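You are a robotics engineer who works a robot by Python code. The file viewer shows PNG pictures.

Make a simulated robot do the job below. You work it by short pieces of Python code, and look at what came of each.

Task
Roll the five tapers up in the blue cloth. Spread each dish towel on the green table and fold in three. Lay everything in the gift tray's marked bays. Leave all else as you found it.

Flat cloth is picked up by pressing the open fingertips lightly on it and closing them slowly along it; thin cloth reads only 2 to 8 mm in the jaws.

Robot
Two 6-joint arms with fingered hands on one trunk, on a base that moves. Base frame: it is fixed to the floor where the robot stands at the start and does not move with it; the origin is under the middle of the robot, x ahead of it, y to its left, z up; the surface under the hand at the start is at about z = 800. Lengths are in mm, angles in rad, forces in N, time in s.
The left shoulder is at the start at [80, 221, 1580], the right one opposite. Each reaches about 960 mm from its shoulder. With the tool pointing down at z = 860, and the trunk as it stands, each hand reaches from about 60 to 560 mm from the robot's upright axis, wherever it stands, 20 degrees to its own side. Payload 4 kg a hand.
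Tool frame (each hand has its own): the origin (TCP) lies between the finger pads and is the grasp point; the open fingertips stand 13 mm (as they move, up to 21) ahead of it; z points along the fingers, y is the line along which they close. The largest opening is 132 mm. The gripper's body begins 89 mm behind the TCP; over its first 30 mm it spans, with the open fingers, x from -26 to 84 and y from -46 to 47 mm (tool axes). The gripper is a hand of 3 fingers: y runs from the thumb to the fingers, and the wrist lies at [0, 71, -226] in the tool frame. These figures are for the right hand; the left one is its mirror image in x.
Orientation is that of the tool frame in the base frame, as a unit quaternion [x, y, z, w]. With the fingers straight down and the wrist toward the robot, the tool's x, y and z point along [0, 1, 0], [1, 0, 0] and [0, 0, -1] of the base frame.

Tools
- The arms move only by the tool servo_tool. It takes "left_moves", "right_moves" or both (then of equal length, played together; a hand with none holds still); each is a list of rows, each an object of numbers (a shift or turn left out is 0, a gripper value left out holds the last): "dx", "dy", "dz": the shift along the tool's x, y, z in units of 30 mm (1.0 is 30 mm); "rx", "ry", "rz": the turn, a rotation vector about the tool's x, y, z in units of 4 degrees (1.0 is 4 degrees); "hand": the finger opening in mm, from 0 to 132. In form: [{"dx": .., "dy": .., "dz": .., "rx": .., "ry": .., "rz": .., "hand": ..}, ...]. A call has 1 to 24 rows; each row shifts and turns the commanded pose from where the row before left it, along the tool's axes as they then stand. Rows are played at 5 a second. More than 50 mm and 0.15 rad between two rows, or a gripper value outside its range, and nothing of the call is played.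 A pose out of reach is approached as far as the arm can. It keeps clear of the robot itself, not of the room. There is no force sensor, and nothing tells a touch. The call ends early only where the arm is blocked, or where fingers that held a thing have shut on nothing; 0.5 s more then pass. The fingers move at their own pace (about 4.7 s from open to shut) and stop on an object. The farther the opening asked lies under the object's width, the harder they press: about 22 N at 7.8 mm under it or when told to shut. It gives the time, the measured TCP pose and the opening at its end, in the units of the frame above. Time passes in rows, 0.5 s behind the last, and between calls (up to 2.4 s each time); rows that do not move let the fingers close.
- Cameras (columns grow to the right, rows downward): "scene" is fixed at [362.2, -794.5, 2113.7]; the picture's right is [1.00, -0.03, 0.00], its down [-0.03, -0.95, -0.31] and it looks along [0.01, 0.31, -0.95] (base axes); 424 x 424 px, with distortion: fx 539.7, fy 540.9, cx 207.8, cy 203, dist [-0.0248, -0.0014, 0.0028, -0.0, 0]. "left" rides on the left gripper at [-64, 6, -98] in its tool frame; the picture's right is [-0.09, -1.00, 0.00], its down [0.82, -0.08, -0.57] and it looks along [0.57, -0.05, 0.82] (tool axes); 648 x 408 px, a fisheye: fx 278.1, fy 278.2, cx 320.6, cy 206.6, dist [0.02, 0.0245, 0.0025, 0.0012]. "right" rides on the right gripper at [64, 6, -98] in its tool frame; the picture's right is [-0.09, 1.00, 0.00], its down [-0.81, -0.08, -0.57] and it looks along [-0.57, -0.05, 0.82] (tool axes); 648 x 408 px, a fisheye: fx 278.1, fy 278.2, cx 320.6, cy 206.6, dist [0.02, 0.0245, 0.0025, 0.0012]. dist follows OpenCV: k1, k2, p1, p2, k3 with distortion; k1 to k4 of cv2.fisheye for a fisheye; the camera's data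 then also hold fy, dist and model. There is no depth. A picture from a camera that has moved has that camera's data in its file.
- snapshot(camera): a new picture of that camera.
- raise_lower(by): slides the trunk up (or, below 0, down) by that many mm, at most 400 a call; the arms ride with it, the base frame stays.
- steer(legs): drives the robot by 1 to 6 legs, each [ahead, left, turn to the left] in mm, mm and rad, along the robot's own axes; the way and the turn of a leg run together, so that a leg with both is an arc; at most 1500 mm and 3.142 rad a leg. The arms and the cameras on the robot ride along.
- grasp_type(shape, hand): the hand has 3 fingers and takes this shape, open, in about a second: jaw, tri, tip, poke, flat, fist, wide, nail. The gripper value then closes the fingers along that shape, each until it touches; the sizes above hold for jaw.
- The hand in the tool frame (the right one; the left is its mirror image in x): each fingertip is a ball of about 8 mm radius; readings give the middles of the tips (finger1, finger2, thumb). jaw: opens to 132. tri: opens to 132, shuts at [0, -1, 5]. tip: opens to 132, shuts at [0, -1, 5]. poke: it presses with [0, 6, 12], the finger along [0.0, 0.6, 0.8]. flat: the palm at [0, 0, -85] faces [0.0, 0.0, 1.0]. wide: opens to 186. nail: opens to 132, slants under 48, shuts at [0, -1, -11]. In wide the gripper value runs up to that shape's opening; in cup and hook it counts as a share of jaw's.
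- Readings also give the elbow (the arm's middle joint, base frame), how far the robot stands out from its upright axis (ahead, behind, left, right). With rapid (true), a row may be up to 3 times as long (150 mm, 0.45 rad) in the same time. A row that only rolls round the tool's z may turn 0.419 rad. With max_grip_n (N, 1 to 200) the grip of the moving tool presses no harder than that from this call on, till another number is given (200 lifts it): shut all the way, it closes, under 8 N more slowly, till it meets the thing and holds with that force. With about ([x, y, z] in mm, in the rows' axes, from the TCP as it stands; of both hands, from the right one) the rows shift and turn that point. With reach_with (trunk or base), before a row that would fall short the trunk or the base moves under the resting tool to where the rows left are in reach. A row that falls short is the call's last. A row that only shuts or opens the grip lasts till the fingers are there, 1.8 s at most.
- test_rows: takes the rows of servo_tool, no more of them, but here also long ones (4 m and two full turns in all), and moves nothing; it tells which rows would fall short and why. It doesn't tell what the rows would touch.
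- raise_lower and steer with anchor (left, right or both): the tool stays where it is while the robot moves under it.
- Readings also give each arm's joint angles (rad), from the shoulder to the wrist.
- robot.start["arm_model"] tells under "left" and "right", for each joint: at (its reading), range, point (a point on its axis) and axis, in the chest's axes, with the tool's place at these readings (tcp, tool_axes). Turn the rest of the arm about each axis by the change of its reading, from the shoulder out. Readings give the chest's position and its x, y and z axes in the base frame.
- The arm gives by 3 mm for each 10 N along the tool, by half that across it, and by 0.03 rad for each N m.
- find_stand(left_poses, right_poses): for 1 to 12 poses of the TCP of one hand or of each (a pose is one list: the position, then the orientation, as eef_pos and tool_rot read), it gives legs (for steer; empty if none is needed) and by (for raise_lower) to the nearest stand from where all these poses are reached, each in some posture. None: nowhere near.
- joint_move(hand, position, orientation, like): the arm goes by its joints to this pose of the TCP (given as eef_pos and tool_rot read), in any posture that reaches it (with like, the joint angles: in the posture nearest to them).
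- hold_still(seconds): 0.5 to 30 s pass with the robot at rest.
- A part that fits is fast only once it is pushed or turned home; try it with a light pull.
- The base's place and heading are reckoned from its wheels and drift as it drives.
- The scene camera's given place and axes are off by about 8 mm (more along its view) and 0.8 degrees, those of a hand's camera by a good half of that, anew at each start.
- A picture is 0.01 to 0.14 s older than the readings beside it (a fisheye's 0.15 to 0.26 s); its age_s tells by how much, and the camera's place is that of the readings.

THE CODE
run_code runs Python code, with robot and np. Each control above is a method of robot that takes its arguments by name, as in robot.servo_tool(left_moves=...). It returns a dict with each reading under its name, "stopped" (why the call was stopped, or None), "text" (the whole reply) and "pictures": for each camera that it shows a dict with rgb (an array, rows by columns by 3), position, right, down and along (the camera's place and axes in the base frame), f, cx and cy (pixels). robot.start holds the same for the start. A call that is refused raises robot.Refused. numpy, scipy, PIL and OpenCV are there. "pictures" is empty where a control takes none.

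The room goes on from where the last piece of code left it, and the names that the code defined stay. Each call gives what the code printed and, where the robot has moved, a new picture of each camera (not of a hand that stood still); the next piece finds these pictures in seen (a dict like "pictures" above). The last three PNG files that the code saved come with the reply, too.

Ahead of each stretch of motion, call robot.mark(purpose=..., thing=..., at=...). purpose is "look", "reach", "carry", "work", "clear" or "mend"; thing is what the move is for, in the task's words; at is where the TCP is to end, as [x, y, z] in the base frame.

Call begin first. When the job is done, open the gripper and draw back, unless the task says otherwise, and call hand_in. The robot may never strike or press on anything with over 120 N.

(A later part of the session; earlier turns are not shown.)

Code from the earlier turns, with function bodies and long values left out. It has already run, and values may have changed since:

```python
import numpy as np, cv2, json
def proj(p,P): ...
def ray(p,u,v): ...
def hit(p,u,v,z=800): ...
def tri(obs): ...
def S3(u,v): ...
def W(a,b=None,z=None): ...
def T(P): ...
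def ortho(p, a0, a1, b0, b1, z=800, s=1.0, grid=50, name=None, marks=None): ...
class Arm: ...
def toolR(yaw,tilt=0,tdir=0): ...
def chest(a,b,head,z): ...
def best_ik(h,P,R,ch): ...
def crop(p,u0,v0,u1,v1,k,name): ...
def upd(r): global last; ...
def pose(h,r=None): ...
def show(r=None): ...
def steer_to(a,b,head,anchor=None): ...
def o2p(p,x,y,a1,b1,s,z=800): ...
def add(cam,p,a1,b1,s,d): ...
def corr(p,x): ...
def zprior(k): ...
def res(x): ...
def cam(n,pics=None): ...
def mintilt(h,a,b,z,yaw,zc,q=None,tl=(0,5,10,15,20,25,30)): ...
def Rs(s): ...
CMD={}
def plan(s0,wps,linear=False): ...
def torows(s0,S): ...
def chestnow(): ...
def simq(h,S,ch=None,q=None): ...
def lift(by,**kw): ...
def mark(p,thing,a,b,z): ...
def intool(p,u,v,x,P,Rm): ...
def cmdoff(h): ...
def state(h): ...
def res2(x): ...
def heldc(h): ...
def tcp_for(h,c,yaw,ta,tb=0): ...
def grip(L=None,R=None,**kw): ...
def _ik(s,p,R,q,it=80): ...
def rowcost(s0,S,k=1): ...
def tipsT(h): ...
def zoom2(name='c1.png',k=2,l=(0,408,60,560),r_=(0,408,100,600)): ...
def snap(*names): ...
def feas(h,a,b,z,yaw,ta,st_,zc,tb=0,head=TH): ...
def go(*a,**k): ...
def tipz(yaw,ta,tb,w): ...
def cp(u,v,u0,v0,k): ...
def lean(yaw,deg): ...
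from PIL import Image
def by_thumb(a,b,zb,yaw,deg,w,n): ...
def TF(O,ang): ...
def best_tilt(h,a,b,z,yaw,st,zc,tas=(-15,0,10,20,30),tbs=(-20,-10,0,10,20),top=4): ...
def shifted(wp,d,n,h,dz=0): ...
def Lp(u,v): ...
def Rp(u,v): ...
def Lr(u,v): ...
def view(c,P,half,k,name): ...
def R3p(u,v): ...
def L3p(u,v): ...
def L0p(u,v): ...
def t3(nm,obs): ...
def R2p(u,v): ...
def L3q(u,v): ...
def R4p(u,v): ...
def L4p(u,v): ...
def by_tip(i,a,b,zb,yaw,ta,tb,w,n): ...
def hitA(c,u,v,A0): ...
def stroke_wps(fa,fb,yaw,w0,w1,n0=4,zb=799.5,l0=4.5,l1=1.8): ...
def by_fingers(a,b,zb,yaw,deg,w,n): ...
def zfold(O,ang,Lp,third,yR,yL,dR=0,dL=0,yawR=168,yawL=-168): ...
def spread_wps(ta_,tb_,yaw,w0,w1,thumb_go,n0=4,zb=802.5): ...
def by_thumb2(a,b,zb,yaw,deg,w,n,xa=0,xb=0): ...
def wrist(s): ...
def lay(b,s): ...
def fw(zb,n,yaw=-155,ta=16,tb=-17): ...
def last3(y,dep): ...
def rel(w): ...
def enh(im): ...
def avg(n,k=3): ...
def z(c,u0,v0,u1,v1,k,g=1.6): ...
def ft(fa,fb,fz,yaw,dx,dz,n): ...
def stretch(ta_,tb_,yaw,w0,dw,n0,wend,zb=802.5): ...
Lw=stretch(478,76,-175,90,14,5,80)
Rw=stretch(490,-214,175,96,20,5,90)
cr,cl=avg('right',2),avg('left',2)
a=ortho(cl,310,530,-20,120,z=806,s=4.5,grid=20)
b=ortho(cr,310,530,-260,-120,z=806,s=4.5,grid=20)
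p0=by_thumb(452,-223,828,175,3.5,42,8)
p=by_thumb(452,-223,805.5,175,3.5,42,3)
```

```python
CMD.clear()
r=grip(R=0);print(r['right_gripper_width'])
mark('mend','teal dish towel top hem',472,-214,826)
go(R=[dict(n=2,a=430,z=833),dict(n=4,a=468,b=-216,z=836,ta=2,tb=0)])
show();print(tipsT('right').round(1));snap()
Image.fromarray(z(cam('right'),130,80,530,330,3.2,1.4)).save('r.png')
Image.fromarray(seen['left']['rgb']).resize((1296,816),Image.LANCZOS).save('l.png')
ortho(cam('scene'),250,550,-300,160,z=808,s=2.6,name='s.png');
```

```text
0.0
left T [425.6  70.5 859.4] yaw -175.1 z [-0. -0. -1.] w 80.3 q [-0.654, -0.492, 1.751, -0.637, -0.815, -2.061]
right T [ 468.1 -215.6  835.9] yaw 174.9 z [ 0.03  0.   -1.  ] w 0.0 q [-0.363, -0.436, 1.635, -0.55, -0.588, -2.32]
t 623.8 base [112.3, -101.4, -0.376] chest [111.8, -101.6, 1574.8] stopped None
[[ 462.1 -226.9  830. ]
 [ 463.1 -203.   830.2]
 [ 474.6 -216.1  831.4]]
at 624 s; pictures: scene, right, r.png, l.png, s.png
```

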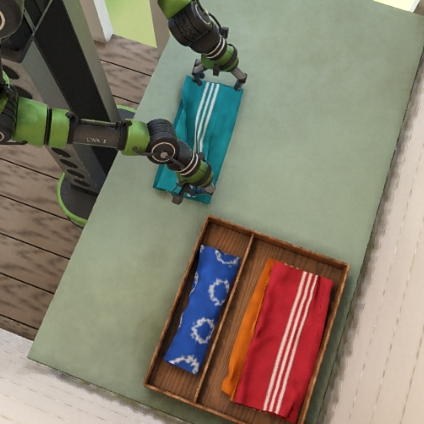

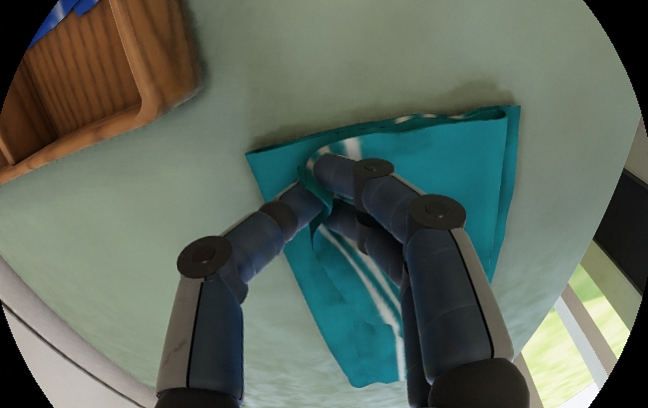

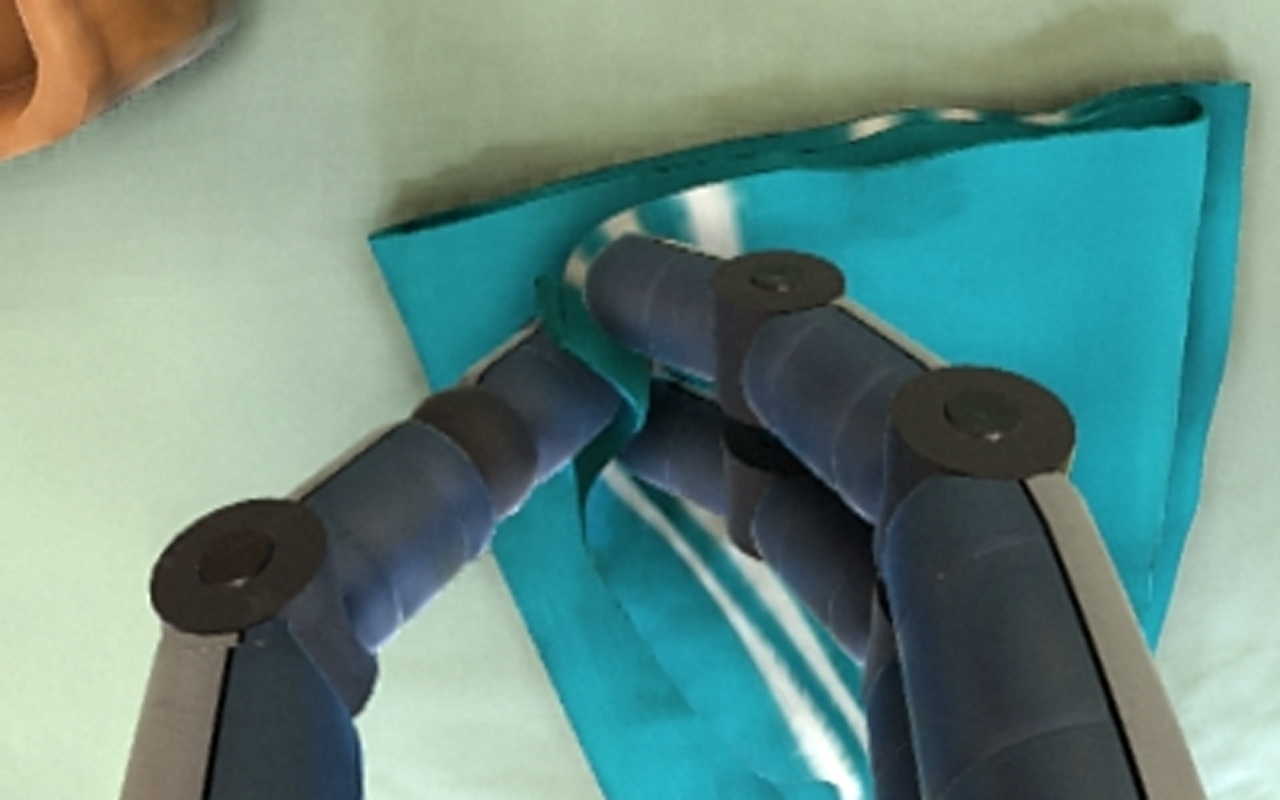

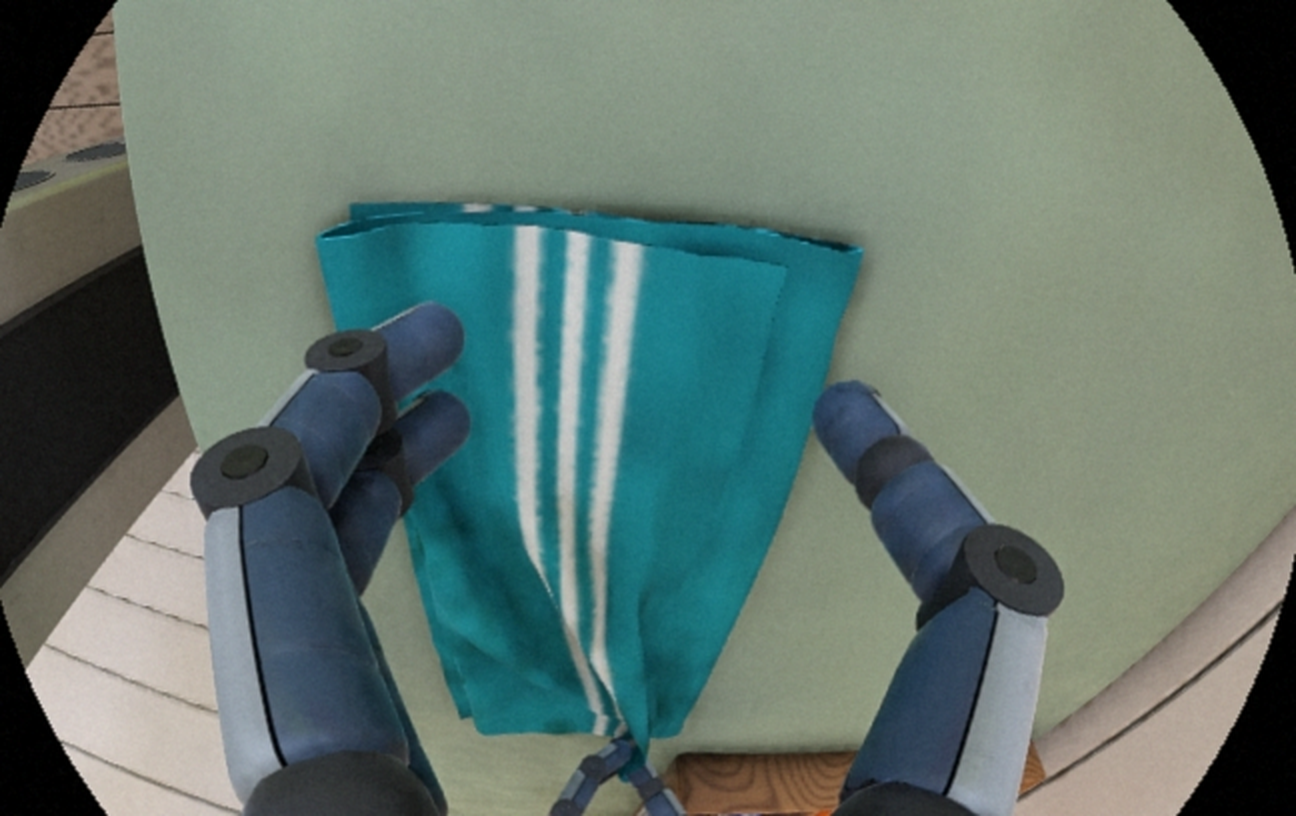

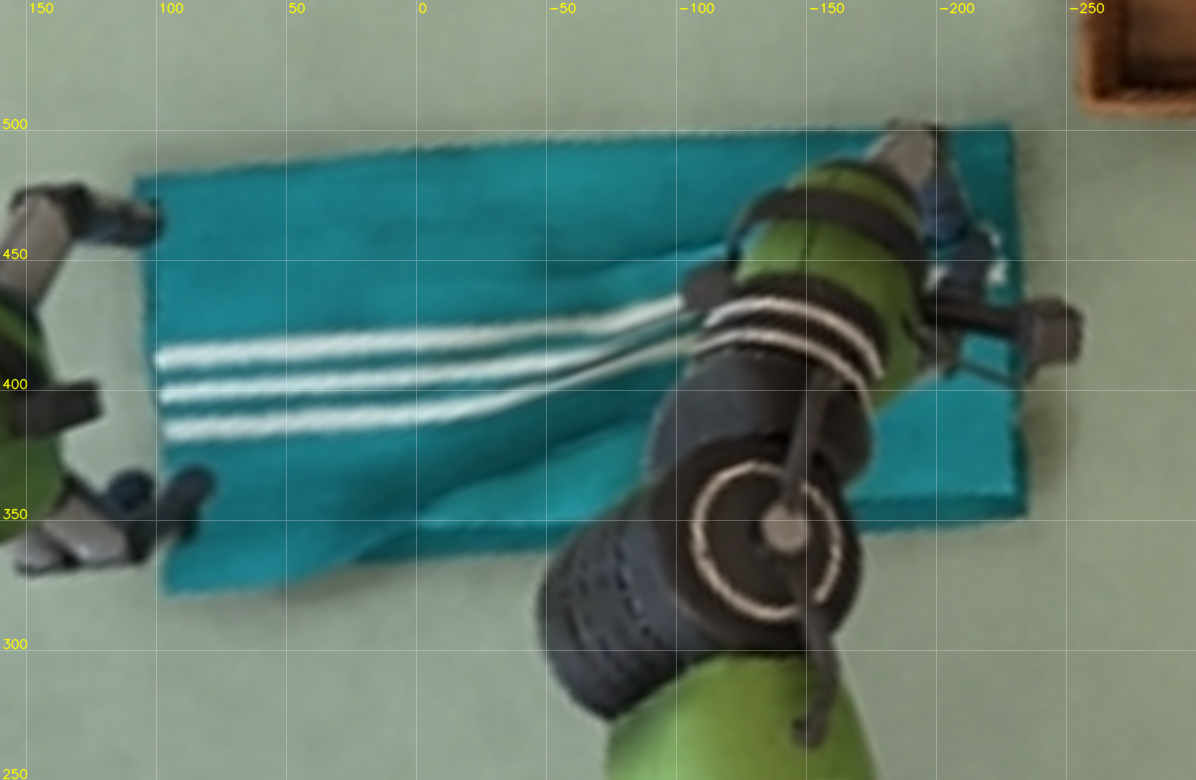

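```python
w1=dict(n=2,a=467,b=-217,z=828,ta=0)
w2=by_thumb(462,-220,802.8,175,-.5,0,3)
w3=by_thumb(490,-221,802.8,175,0,36,7);w3['h']=52
w4=dict(n=2,z=w3['z']+22,a=w3['a']+2);w5=dict(n=2,z=w3['z']+42,h=52)
go(R=[w1,w2,w3,w4,w5])
show();print(tipsT('right').round(1))
cr,cl=avg('right',2),avg('left',2);snap('scene')
a=ortho(cl,310,530,-20,120,z=806,s=4.5,grid=20);b=ortho(cr,310,530,-260,-120,z=806,s=4.5,grid=20)
Image.fromarray(np.clip(np.hstack([a,b])*1.5,0,255).astype(np.uint8)).save('s.png')
Image.fromarray(cr['rgb']).resize((1296,816),Image.LANCZOS).save('r.png')
Image.fromarray(cl['rgb']).resize((1296,816),Image.LANCZOS).save('l.png')
```

```text
left T [425.6  70.5 859.4] yaw -175.1 z [-0.  0. -1.] w 80.3 q [-0.654, -0.492, 1.751, -0.637, -0.815, -2.061]
right T [ 465.9 -218.9  857.2] yaw 174.9 z [ 0. -0. -1.] w 51.7 q [-0.339, -0.456, 1.723, -0.449, -0.661, -2.445]
t 628.1 base [112.4, -101.5, -0.376] chest [111.8, -101.7, 1574.8] stopped None
[[ 431.5 -227.5  851.9]
 [ 432.9 -204.1  851.2]
 [ 500.8 -222.3  852.8]]
at 628 s; pictures: scene, right, s.png, r.png, l.png
```

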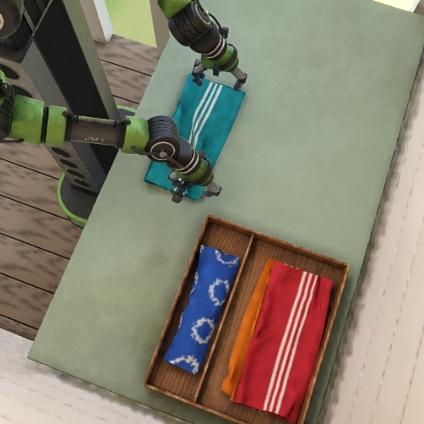

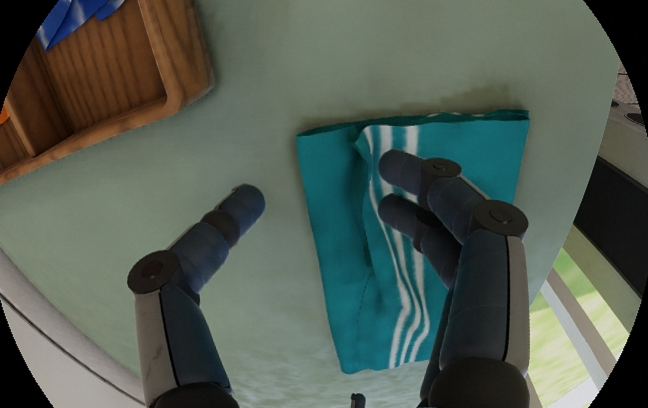

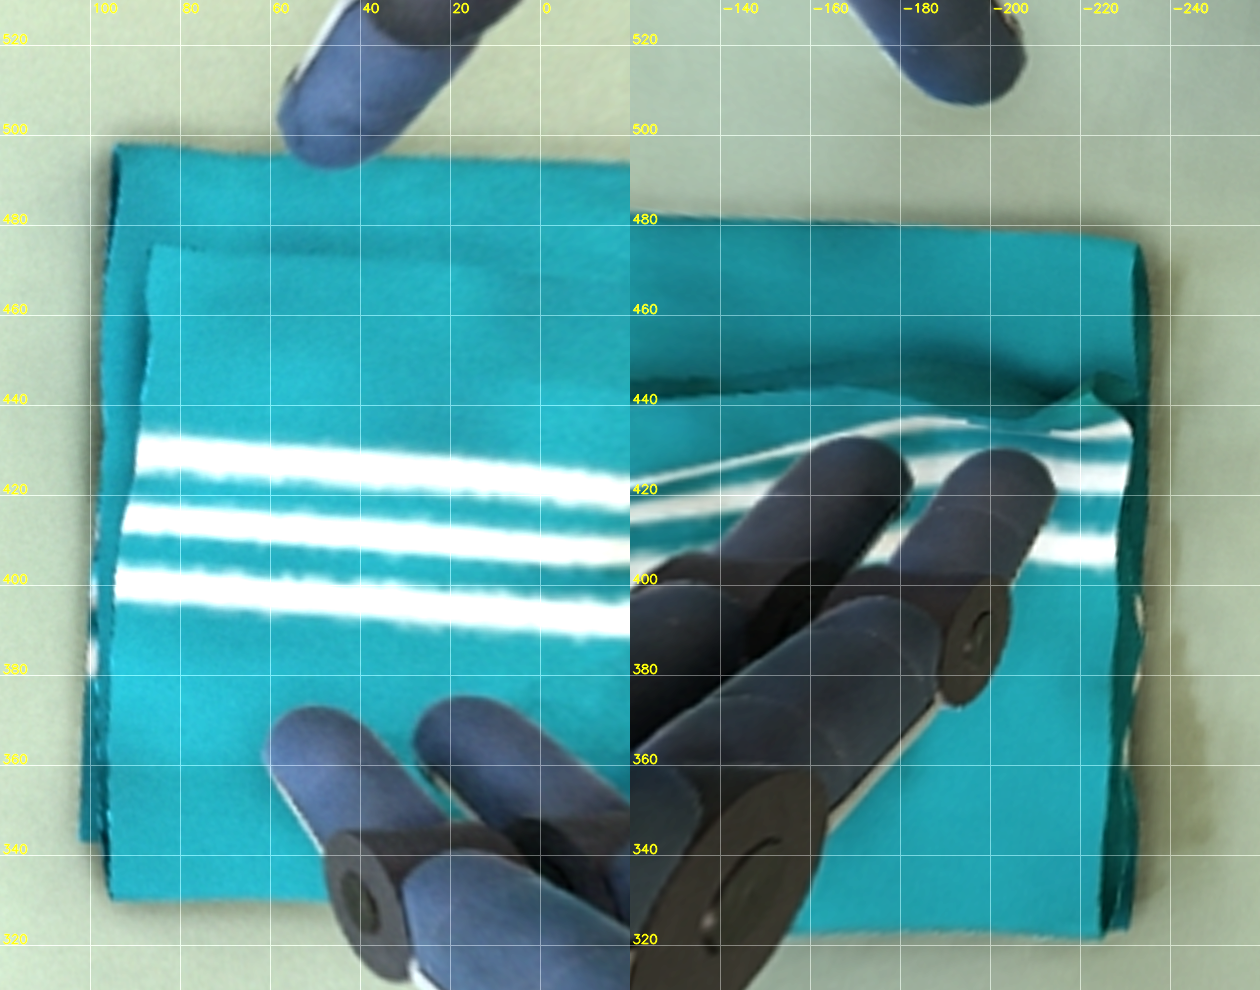

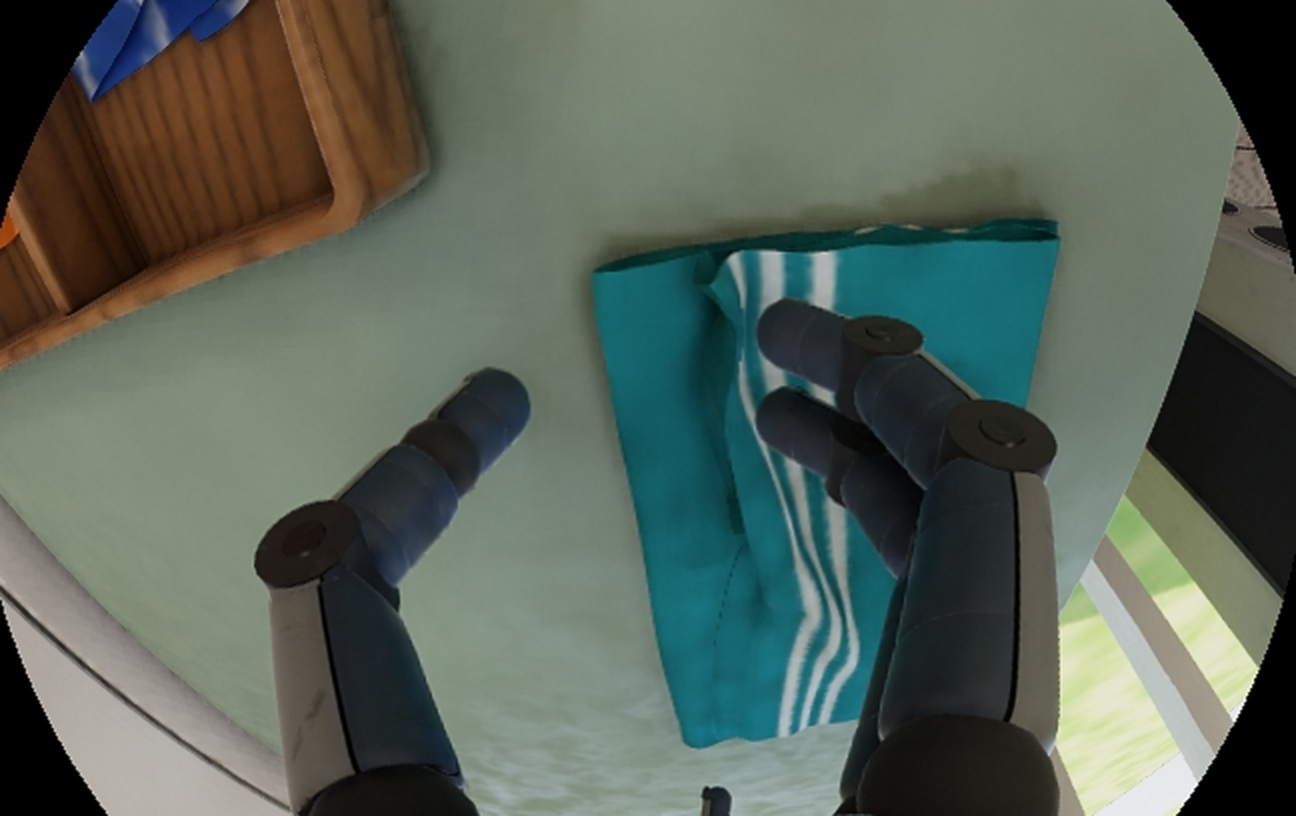

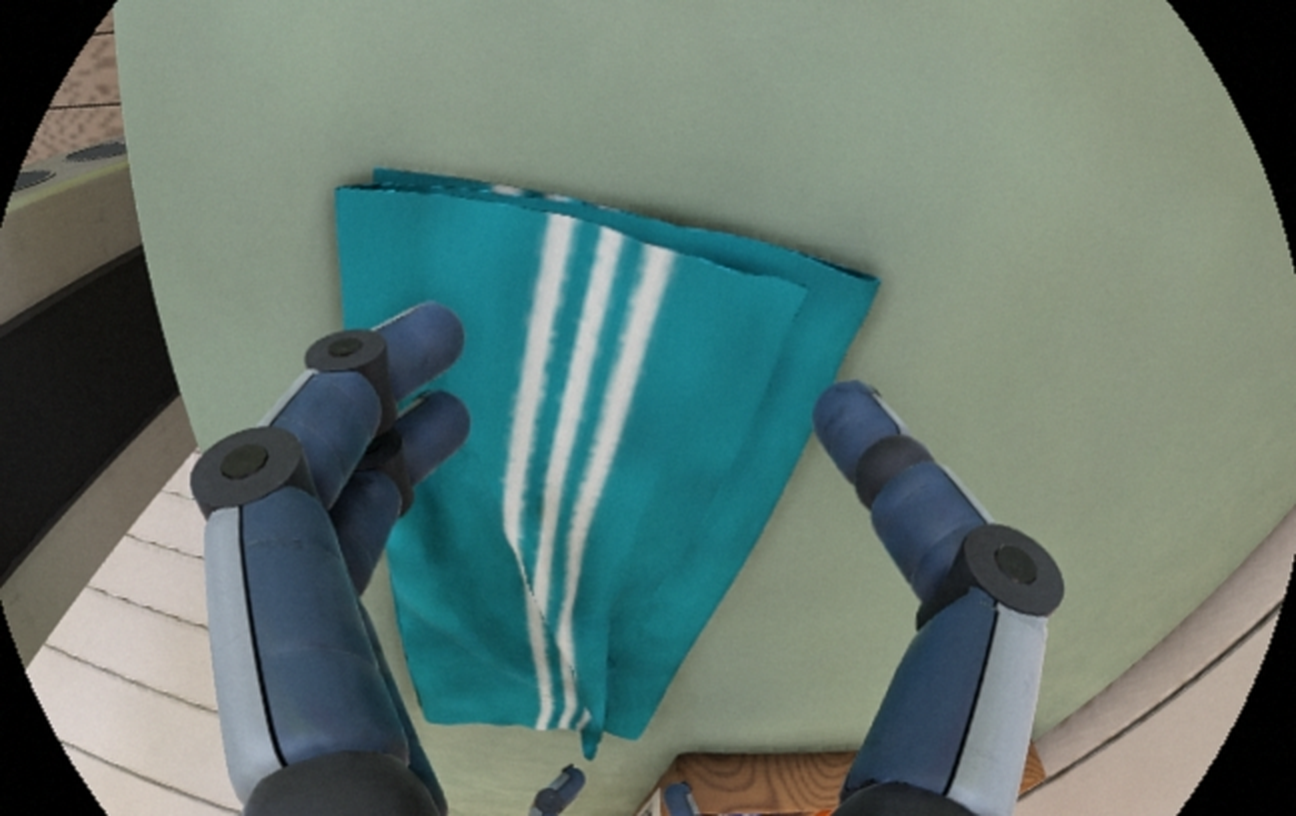

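```python
l0=by_thumb2(352,-148,838,-165,15,52,9,xb=-20);l1=by_thumb2(352,-148,802.3,-165,15,52,3,xb=-20)
print(tipz(-165,l1['ta'],l1['tb'],52).round(1))
def th(a,zb,n): return by_thumb(a,-207,zb,174,20,44,n)
Rw=[th(472,845,6),th(468,822,6),th(440,821,3),th(423,812,3),th(417,802.5,3)]
S=go(L=[l0,l1],R=Rw+[th(473,802.5,7)],dry=True)
print([np.linalg.norm(wrist(S['left'][i])-wrist(S['right'][i])).round() for i in range(len(S['right']))])
```

```text
[[-29.  -19.2   2.7]
 [-36.3   2.3  -5.1]
 [ 30.3   4.7 -23.2]]
left n 28 ikerr 0.1 at [] qmin [-1.21 -0.48  1.45 -0.61 -1.03 -2.01] qmax [-0.71 -0.22  1.75 -0.37 -0.86 -1.36] dq 0.1
right n 28 ikerr 0.2 at [] qmin [-0.35 -0.43  1.52 -0.38 -1.05 -2.71] qmax [-0.27 -0.27  1.72 -0.14 -0.71 -2.51] dq 0.09
every row is in reach

[np.float64(270.0), np.float64(257.0), np.float64(243.0), np.float64(231.0), np.float64(221.0), np.float64(211.0), np.float64(202.0), np.float64(196.0), np.float64(193.0), np.float64(193.0), np.float64(194.0), np.float64(194.0), np.float64(190.0), np.float64(181.0), np.float64(175.0), np.float64(170.0), np.float64(166.0), np.float64(163.0), np.float64(161.0), np.float64(159.0), np.float64(158.0), np.float64(160.0), np.float64(164.0), np.float64(171.0), np.float64(178.0), np.float64(186.0), np.float64(192.0), np.float64(196.0)]
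at 628 s; pictures: scene
```

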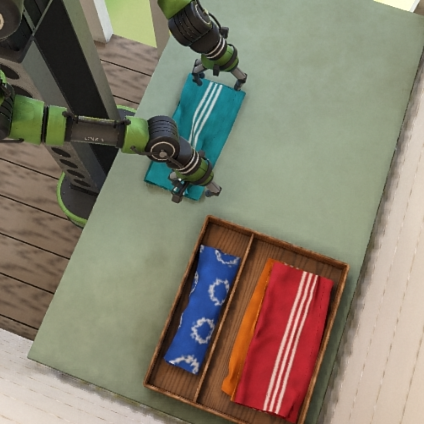

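```python
def th(a,zb,n): return by_thumb(a,-207,zb,169,20,44,n)
Rw=[th(472,845,6),th(468,822,6),th(440,821,3),th(423,812,3),th(417,802.5,3)]
mark('mend','teal dish towel top hem',Rw[-1]['a'],Rw[-1]['b'],Rw[-1]['z'])
go(L=[l0,l1],R=Rw)
show();print(tipsT('left').round(1),tipsT('right').round(1));snap()
Image.fromarray(z(cam('right'),130,80,530,330,3.2,1.4)).save('r.png')
Image.fromarray(seen['left']['rgb']).resize((1296,816),Image.LANCZOS).save('l.png')
```

```text
left T [ 322.5 -154.1  827.2] yaw -168.7 z [-0.24 -0.4  -0.88] w 50.7 q [-1.218, -0.232, 1.459, -0.415, -0.923, -1.342]
right T [ 393.  -202.3  826.6] yaw 169.0 z [-0.33  0.07 -0.94] w 43.7 q [-0.365, -0.412, 1.632, -0.23, -0.923, -2.47]
t 632.8 base [112.3, -101.5, -0.376] chest [111.4, -101.5, 1575.0] stopped None
[[ 286.7 -151.5  829. ]
 [ 295.  -172.9  837.1]
 [ 353.5 -149.7  812.1]] [[ 362.3 -209.1  831. ]
 [ 366.5 -184.8  831.2]
 [ 419.1 -207.4  813.7]]
at 633 s; pictures: scene, right, left, r.png, l.png
```

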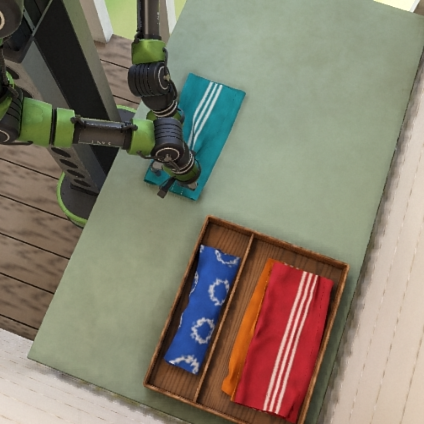

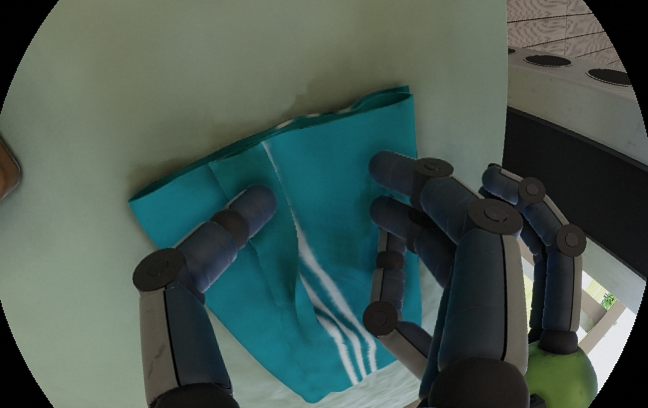

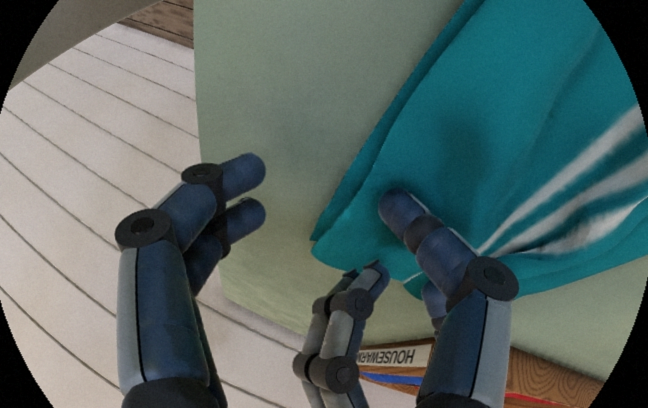

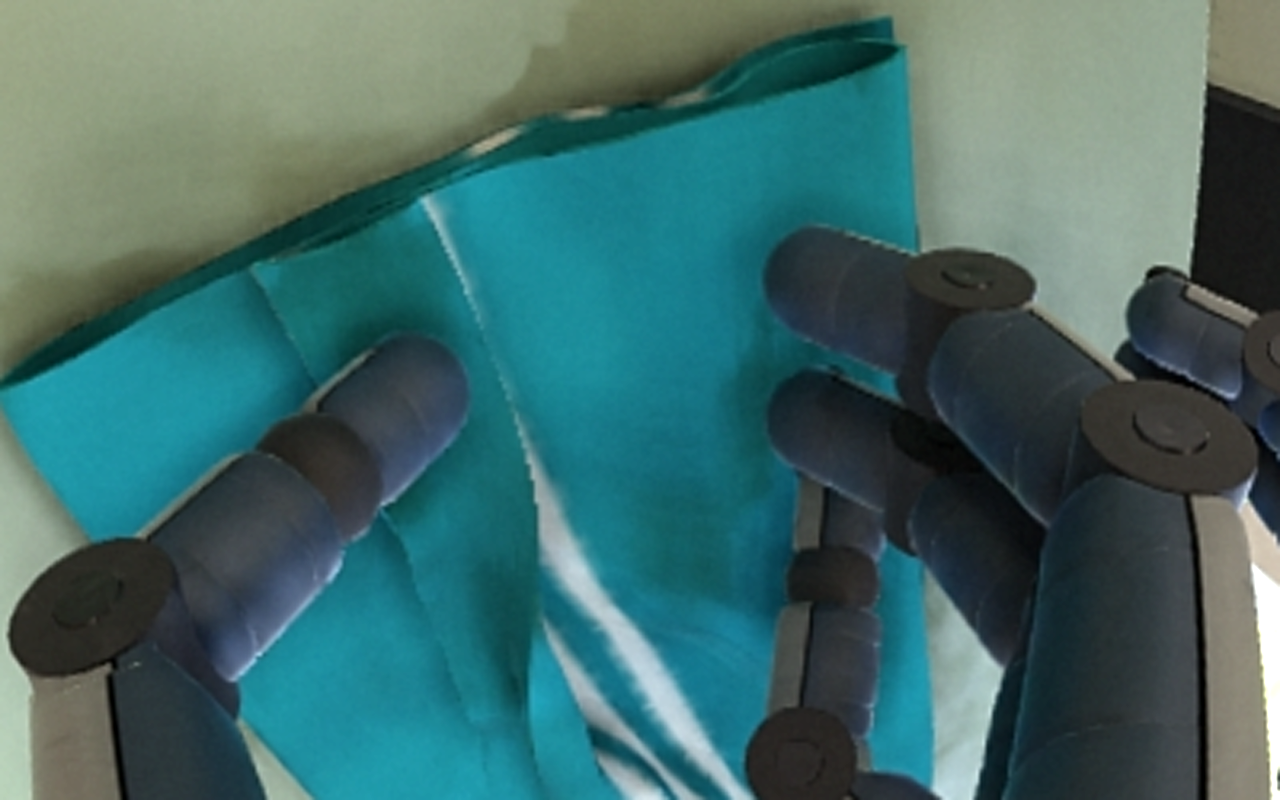

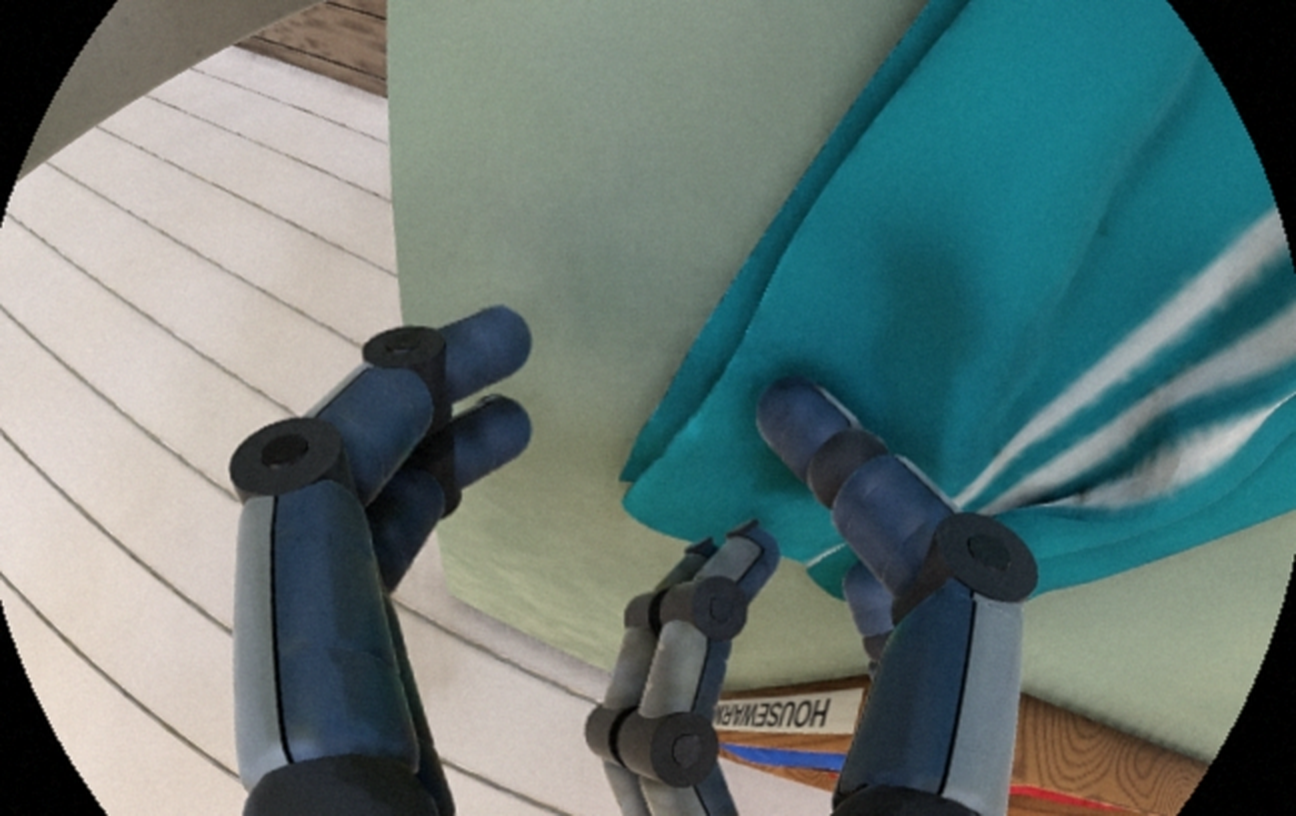

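```python
go(R=[th(421,804,1),th(444,803.5,4)])
show();print(tipsT('left').round(1),tipsT('right').round(1));snap()
Image.fromarray(z(cam('right'),130,80,530,330,3.2,1.4)).save('r.png')
ortho(cam('right'),300,520,-260,-80,z=807,s=4,grid=20,name='s.png');
```

```text
left T [ 322.3 -154.6  827.8] yaw -168.8 z [-0.24 -0.41 -0.88] w 51.7 q [-1.218, -0.232, 1.459, -0.417, -0.923, -1.342]
right T [ 416.8 -202.   827. ] yaw 168.8 z [-0.34  0.06 -0.94] w 42.4 q [-0.328, -0.347, 1.588, -0.213, -0.953, -2.522]
t 634.5 base [112.3, -101.4, -0.376] chest [110.6, -101.0, 1574.9] stopped None
[[ 286.5 -152.   829.5]
 [ 294.7 -173.3  837.7]
 [ 354.3 -149.8  812.9]] [[ 386.2 -208.8  831.9]
 [ 390.4 -184.5  831.9]
 [ 441.3 -206.3  813.1]]
at 635 s; pictures: scene, right, r.png, s.png
```

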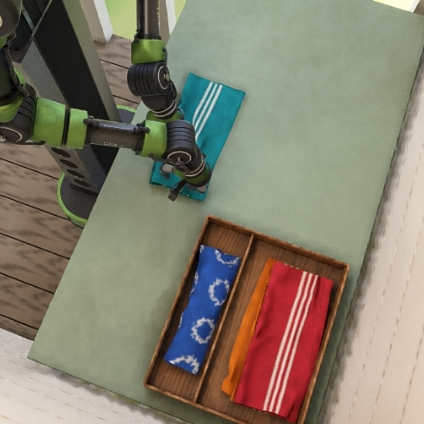

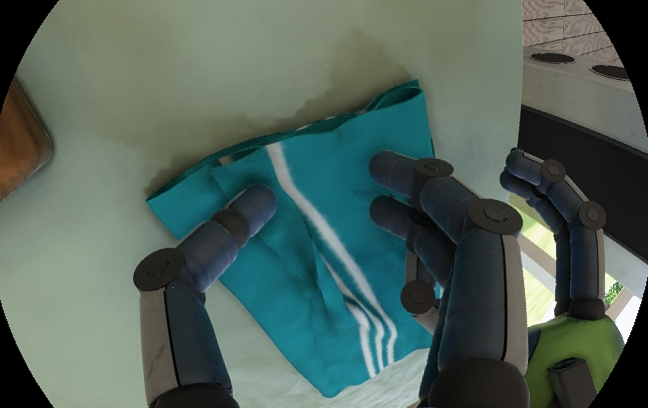

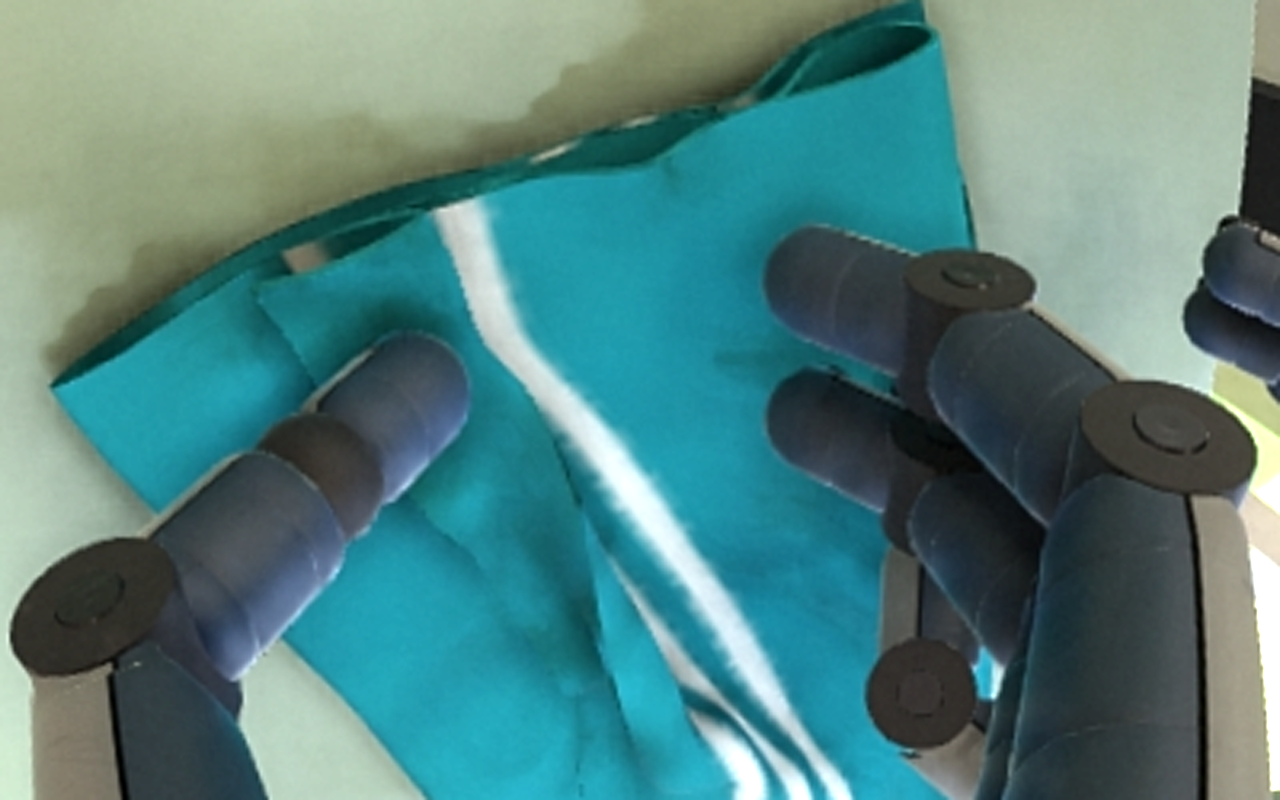

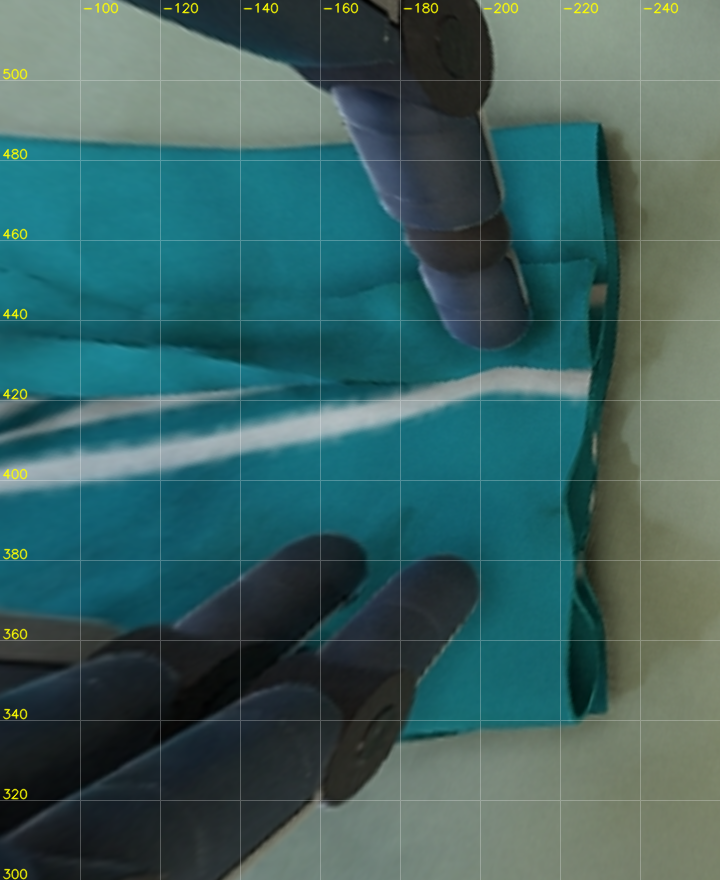

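```python
a=by_thumb(442,-206,803.3,171,-.3,44,5)
b=by_thumb(486,-210,802.6,174,0,88,8);b['h']=102
c=dict(n=2,z=b['z']+22);d=dict(n=3,z=b['z']+45,a=b['a']+5,h=70)
lu=by_thumb2(352,-148,802.3,-165,15,52,15,xb=-20);lu2=by_thumb2(356,-140,845,-165,15,52,3,xb=-20)
S=go(L=[lu,lu2],R=[a,b,c,d],dry=True)
dd=[np.linalg.norm(wrist(S['left'][i])-wrist(S['right'][i])).round() for i in range(len(S['right']))];print(dd)
```

```text
left n 18 ikerr 0.2 at [] qmin [-1.21 -0.28  1.44 -0.41 -1.03 -1.45] qmax [-1.18 -0.22  1.63 -0.36 -0.91 -1.35] dq 0.08
right n 18 ikerr 0.2 at [] qmin [-0.59 -0.49  1.57 -0.74 -0.89 -2.48] qmax [-0.35 -0.37  1.75 -0.26 -0.62 -1.92] dq 0.18
every row is in reach

[np.float64(165.0), np.float64(148.0), np.float64(132.0), np.float64(122.0), np.float64(119.0), np.float64(120.0), np.float64(122.0), np.float64(124.0), np.float64(126.0), np.float64(128.0), np.float64(131.0), np.float64(132.0), np.float64(133.0), np.float64(133.0), np.float64(133.0), np.float64(135.0), np.float64(138.0), np.float64(140.0)]
at 635 s; pictures: scene
```

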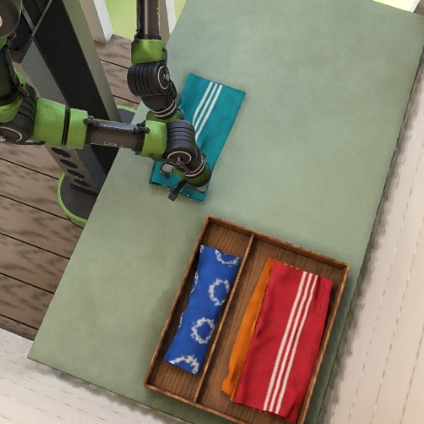

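```python
Lw=[by_thumb2(354,-142,835,-165,15,52,2,xb=-20),by_thumb(500,62,845,-172,2.4,52,10)]
Rw=[dict(n=4),a,b,c,d]
S=go(L=Lw,R=Rw,dry=True)
dd=[np.linalg.norm(wrist(S['left'][i])-wrist(S['right'][i])).round() for i in range(len(S['right']))];print(dd)
assert min(dd)>150
go(L=Lw,R=Rw)
show();print(tipsT('right').round(1))
cr,cl=avg('right',2),avg('left',2);snap('scene')
a_=ortho(cl,310,530,-20,120,z=806,s=4.5,grid=20);b_=ortho(cr,310,530,-260,-120,z=806,s=4.5,grid=20)
Image.fromarray(np.clip(np.hstack([a_,b_])*1.5,0,255).astype(np.uint8)).save('s.png')
Image.fromarray(cr['rgb']).resize((1296,816),Image.LANCZOS).save('r.png')
Image.fromarray(cl['rgb']).resize((1296,816),Image.LANCZOS).save('l.png')
```

```text
left n 22 ikerr 0.2 at [] qmin [-1.2  -0.37  1.52 -0.55 -1.01 -2.17] qmax [-0.57 -0.25  1.68 -0.37 -0.86 -1.39] dq 0.1
right n 22 ikerr 0.2 at [] qmin [-0.59 -0.49  1.57 -0.74 -0.95 -2.54] qmax [-0.31 -0.34  1.75 -0.21 -0.62 -1.92] dq 0.2
every row is in reach

[np.float64(177.0), np.float64(179.0), np.float64(181.0), np.float64(185.0), np.float64(186.0), np.float64(184.0), np.float64(189.0), np.float64(203.0), np.float64(220.0), np.float64(235.0), np.float64(246.0), np.float64(253.0), np.float64(253.0), np.float64(253.0), np.float64(253.0), np.float64(254.0), np.float64(254.0), np.float64(252.0), np.float64(251.0), np.float64(250.0), np.float64(249.0), np.float64(249.0)]
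left T [466.9  56.9 858.1] yaw -172.0 z [-0.05 -0.01 -1.  ] w 51.5 q [-0.567, -0.367, 1.679, -0.539, -0.867, -2.176]
right T [ 439.2 -205.1  859.2] yaw 174.0 z [-0.  0. -1.] w 69.4 q [-0.473, -0.499, 1.754, -0.555, -0.726, -2.243]
t 640.1 base [112.3, -101.4, -0.376] chest [111.7, -101.8, 1574.8] stopped None
[[ 396.8 -212.4  853.9]
 [ 398.2 -188.7  854.8]
 [ 482.6 -209.5  854.9]]
at 640 s; pictures: scene, right, left, s.png, r.png, l.png
```

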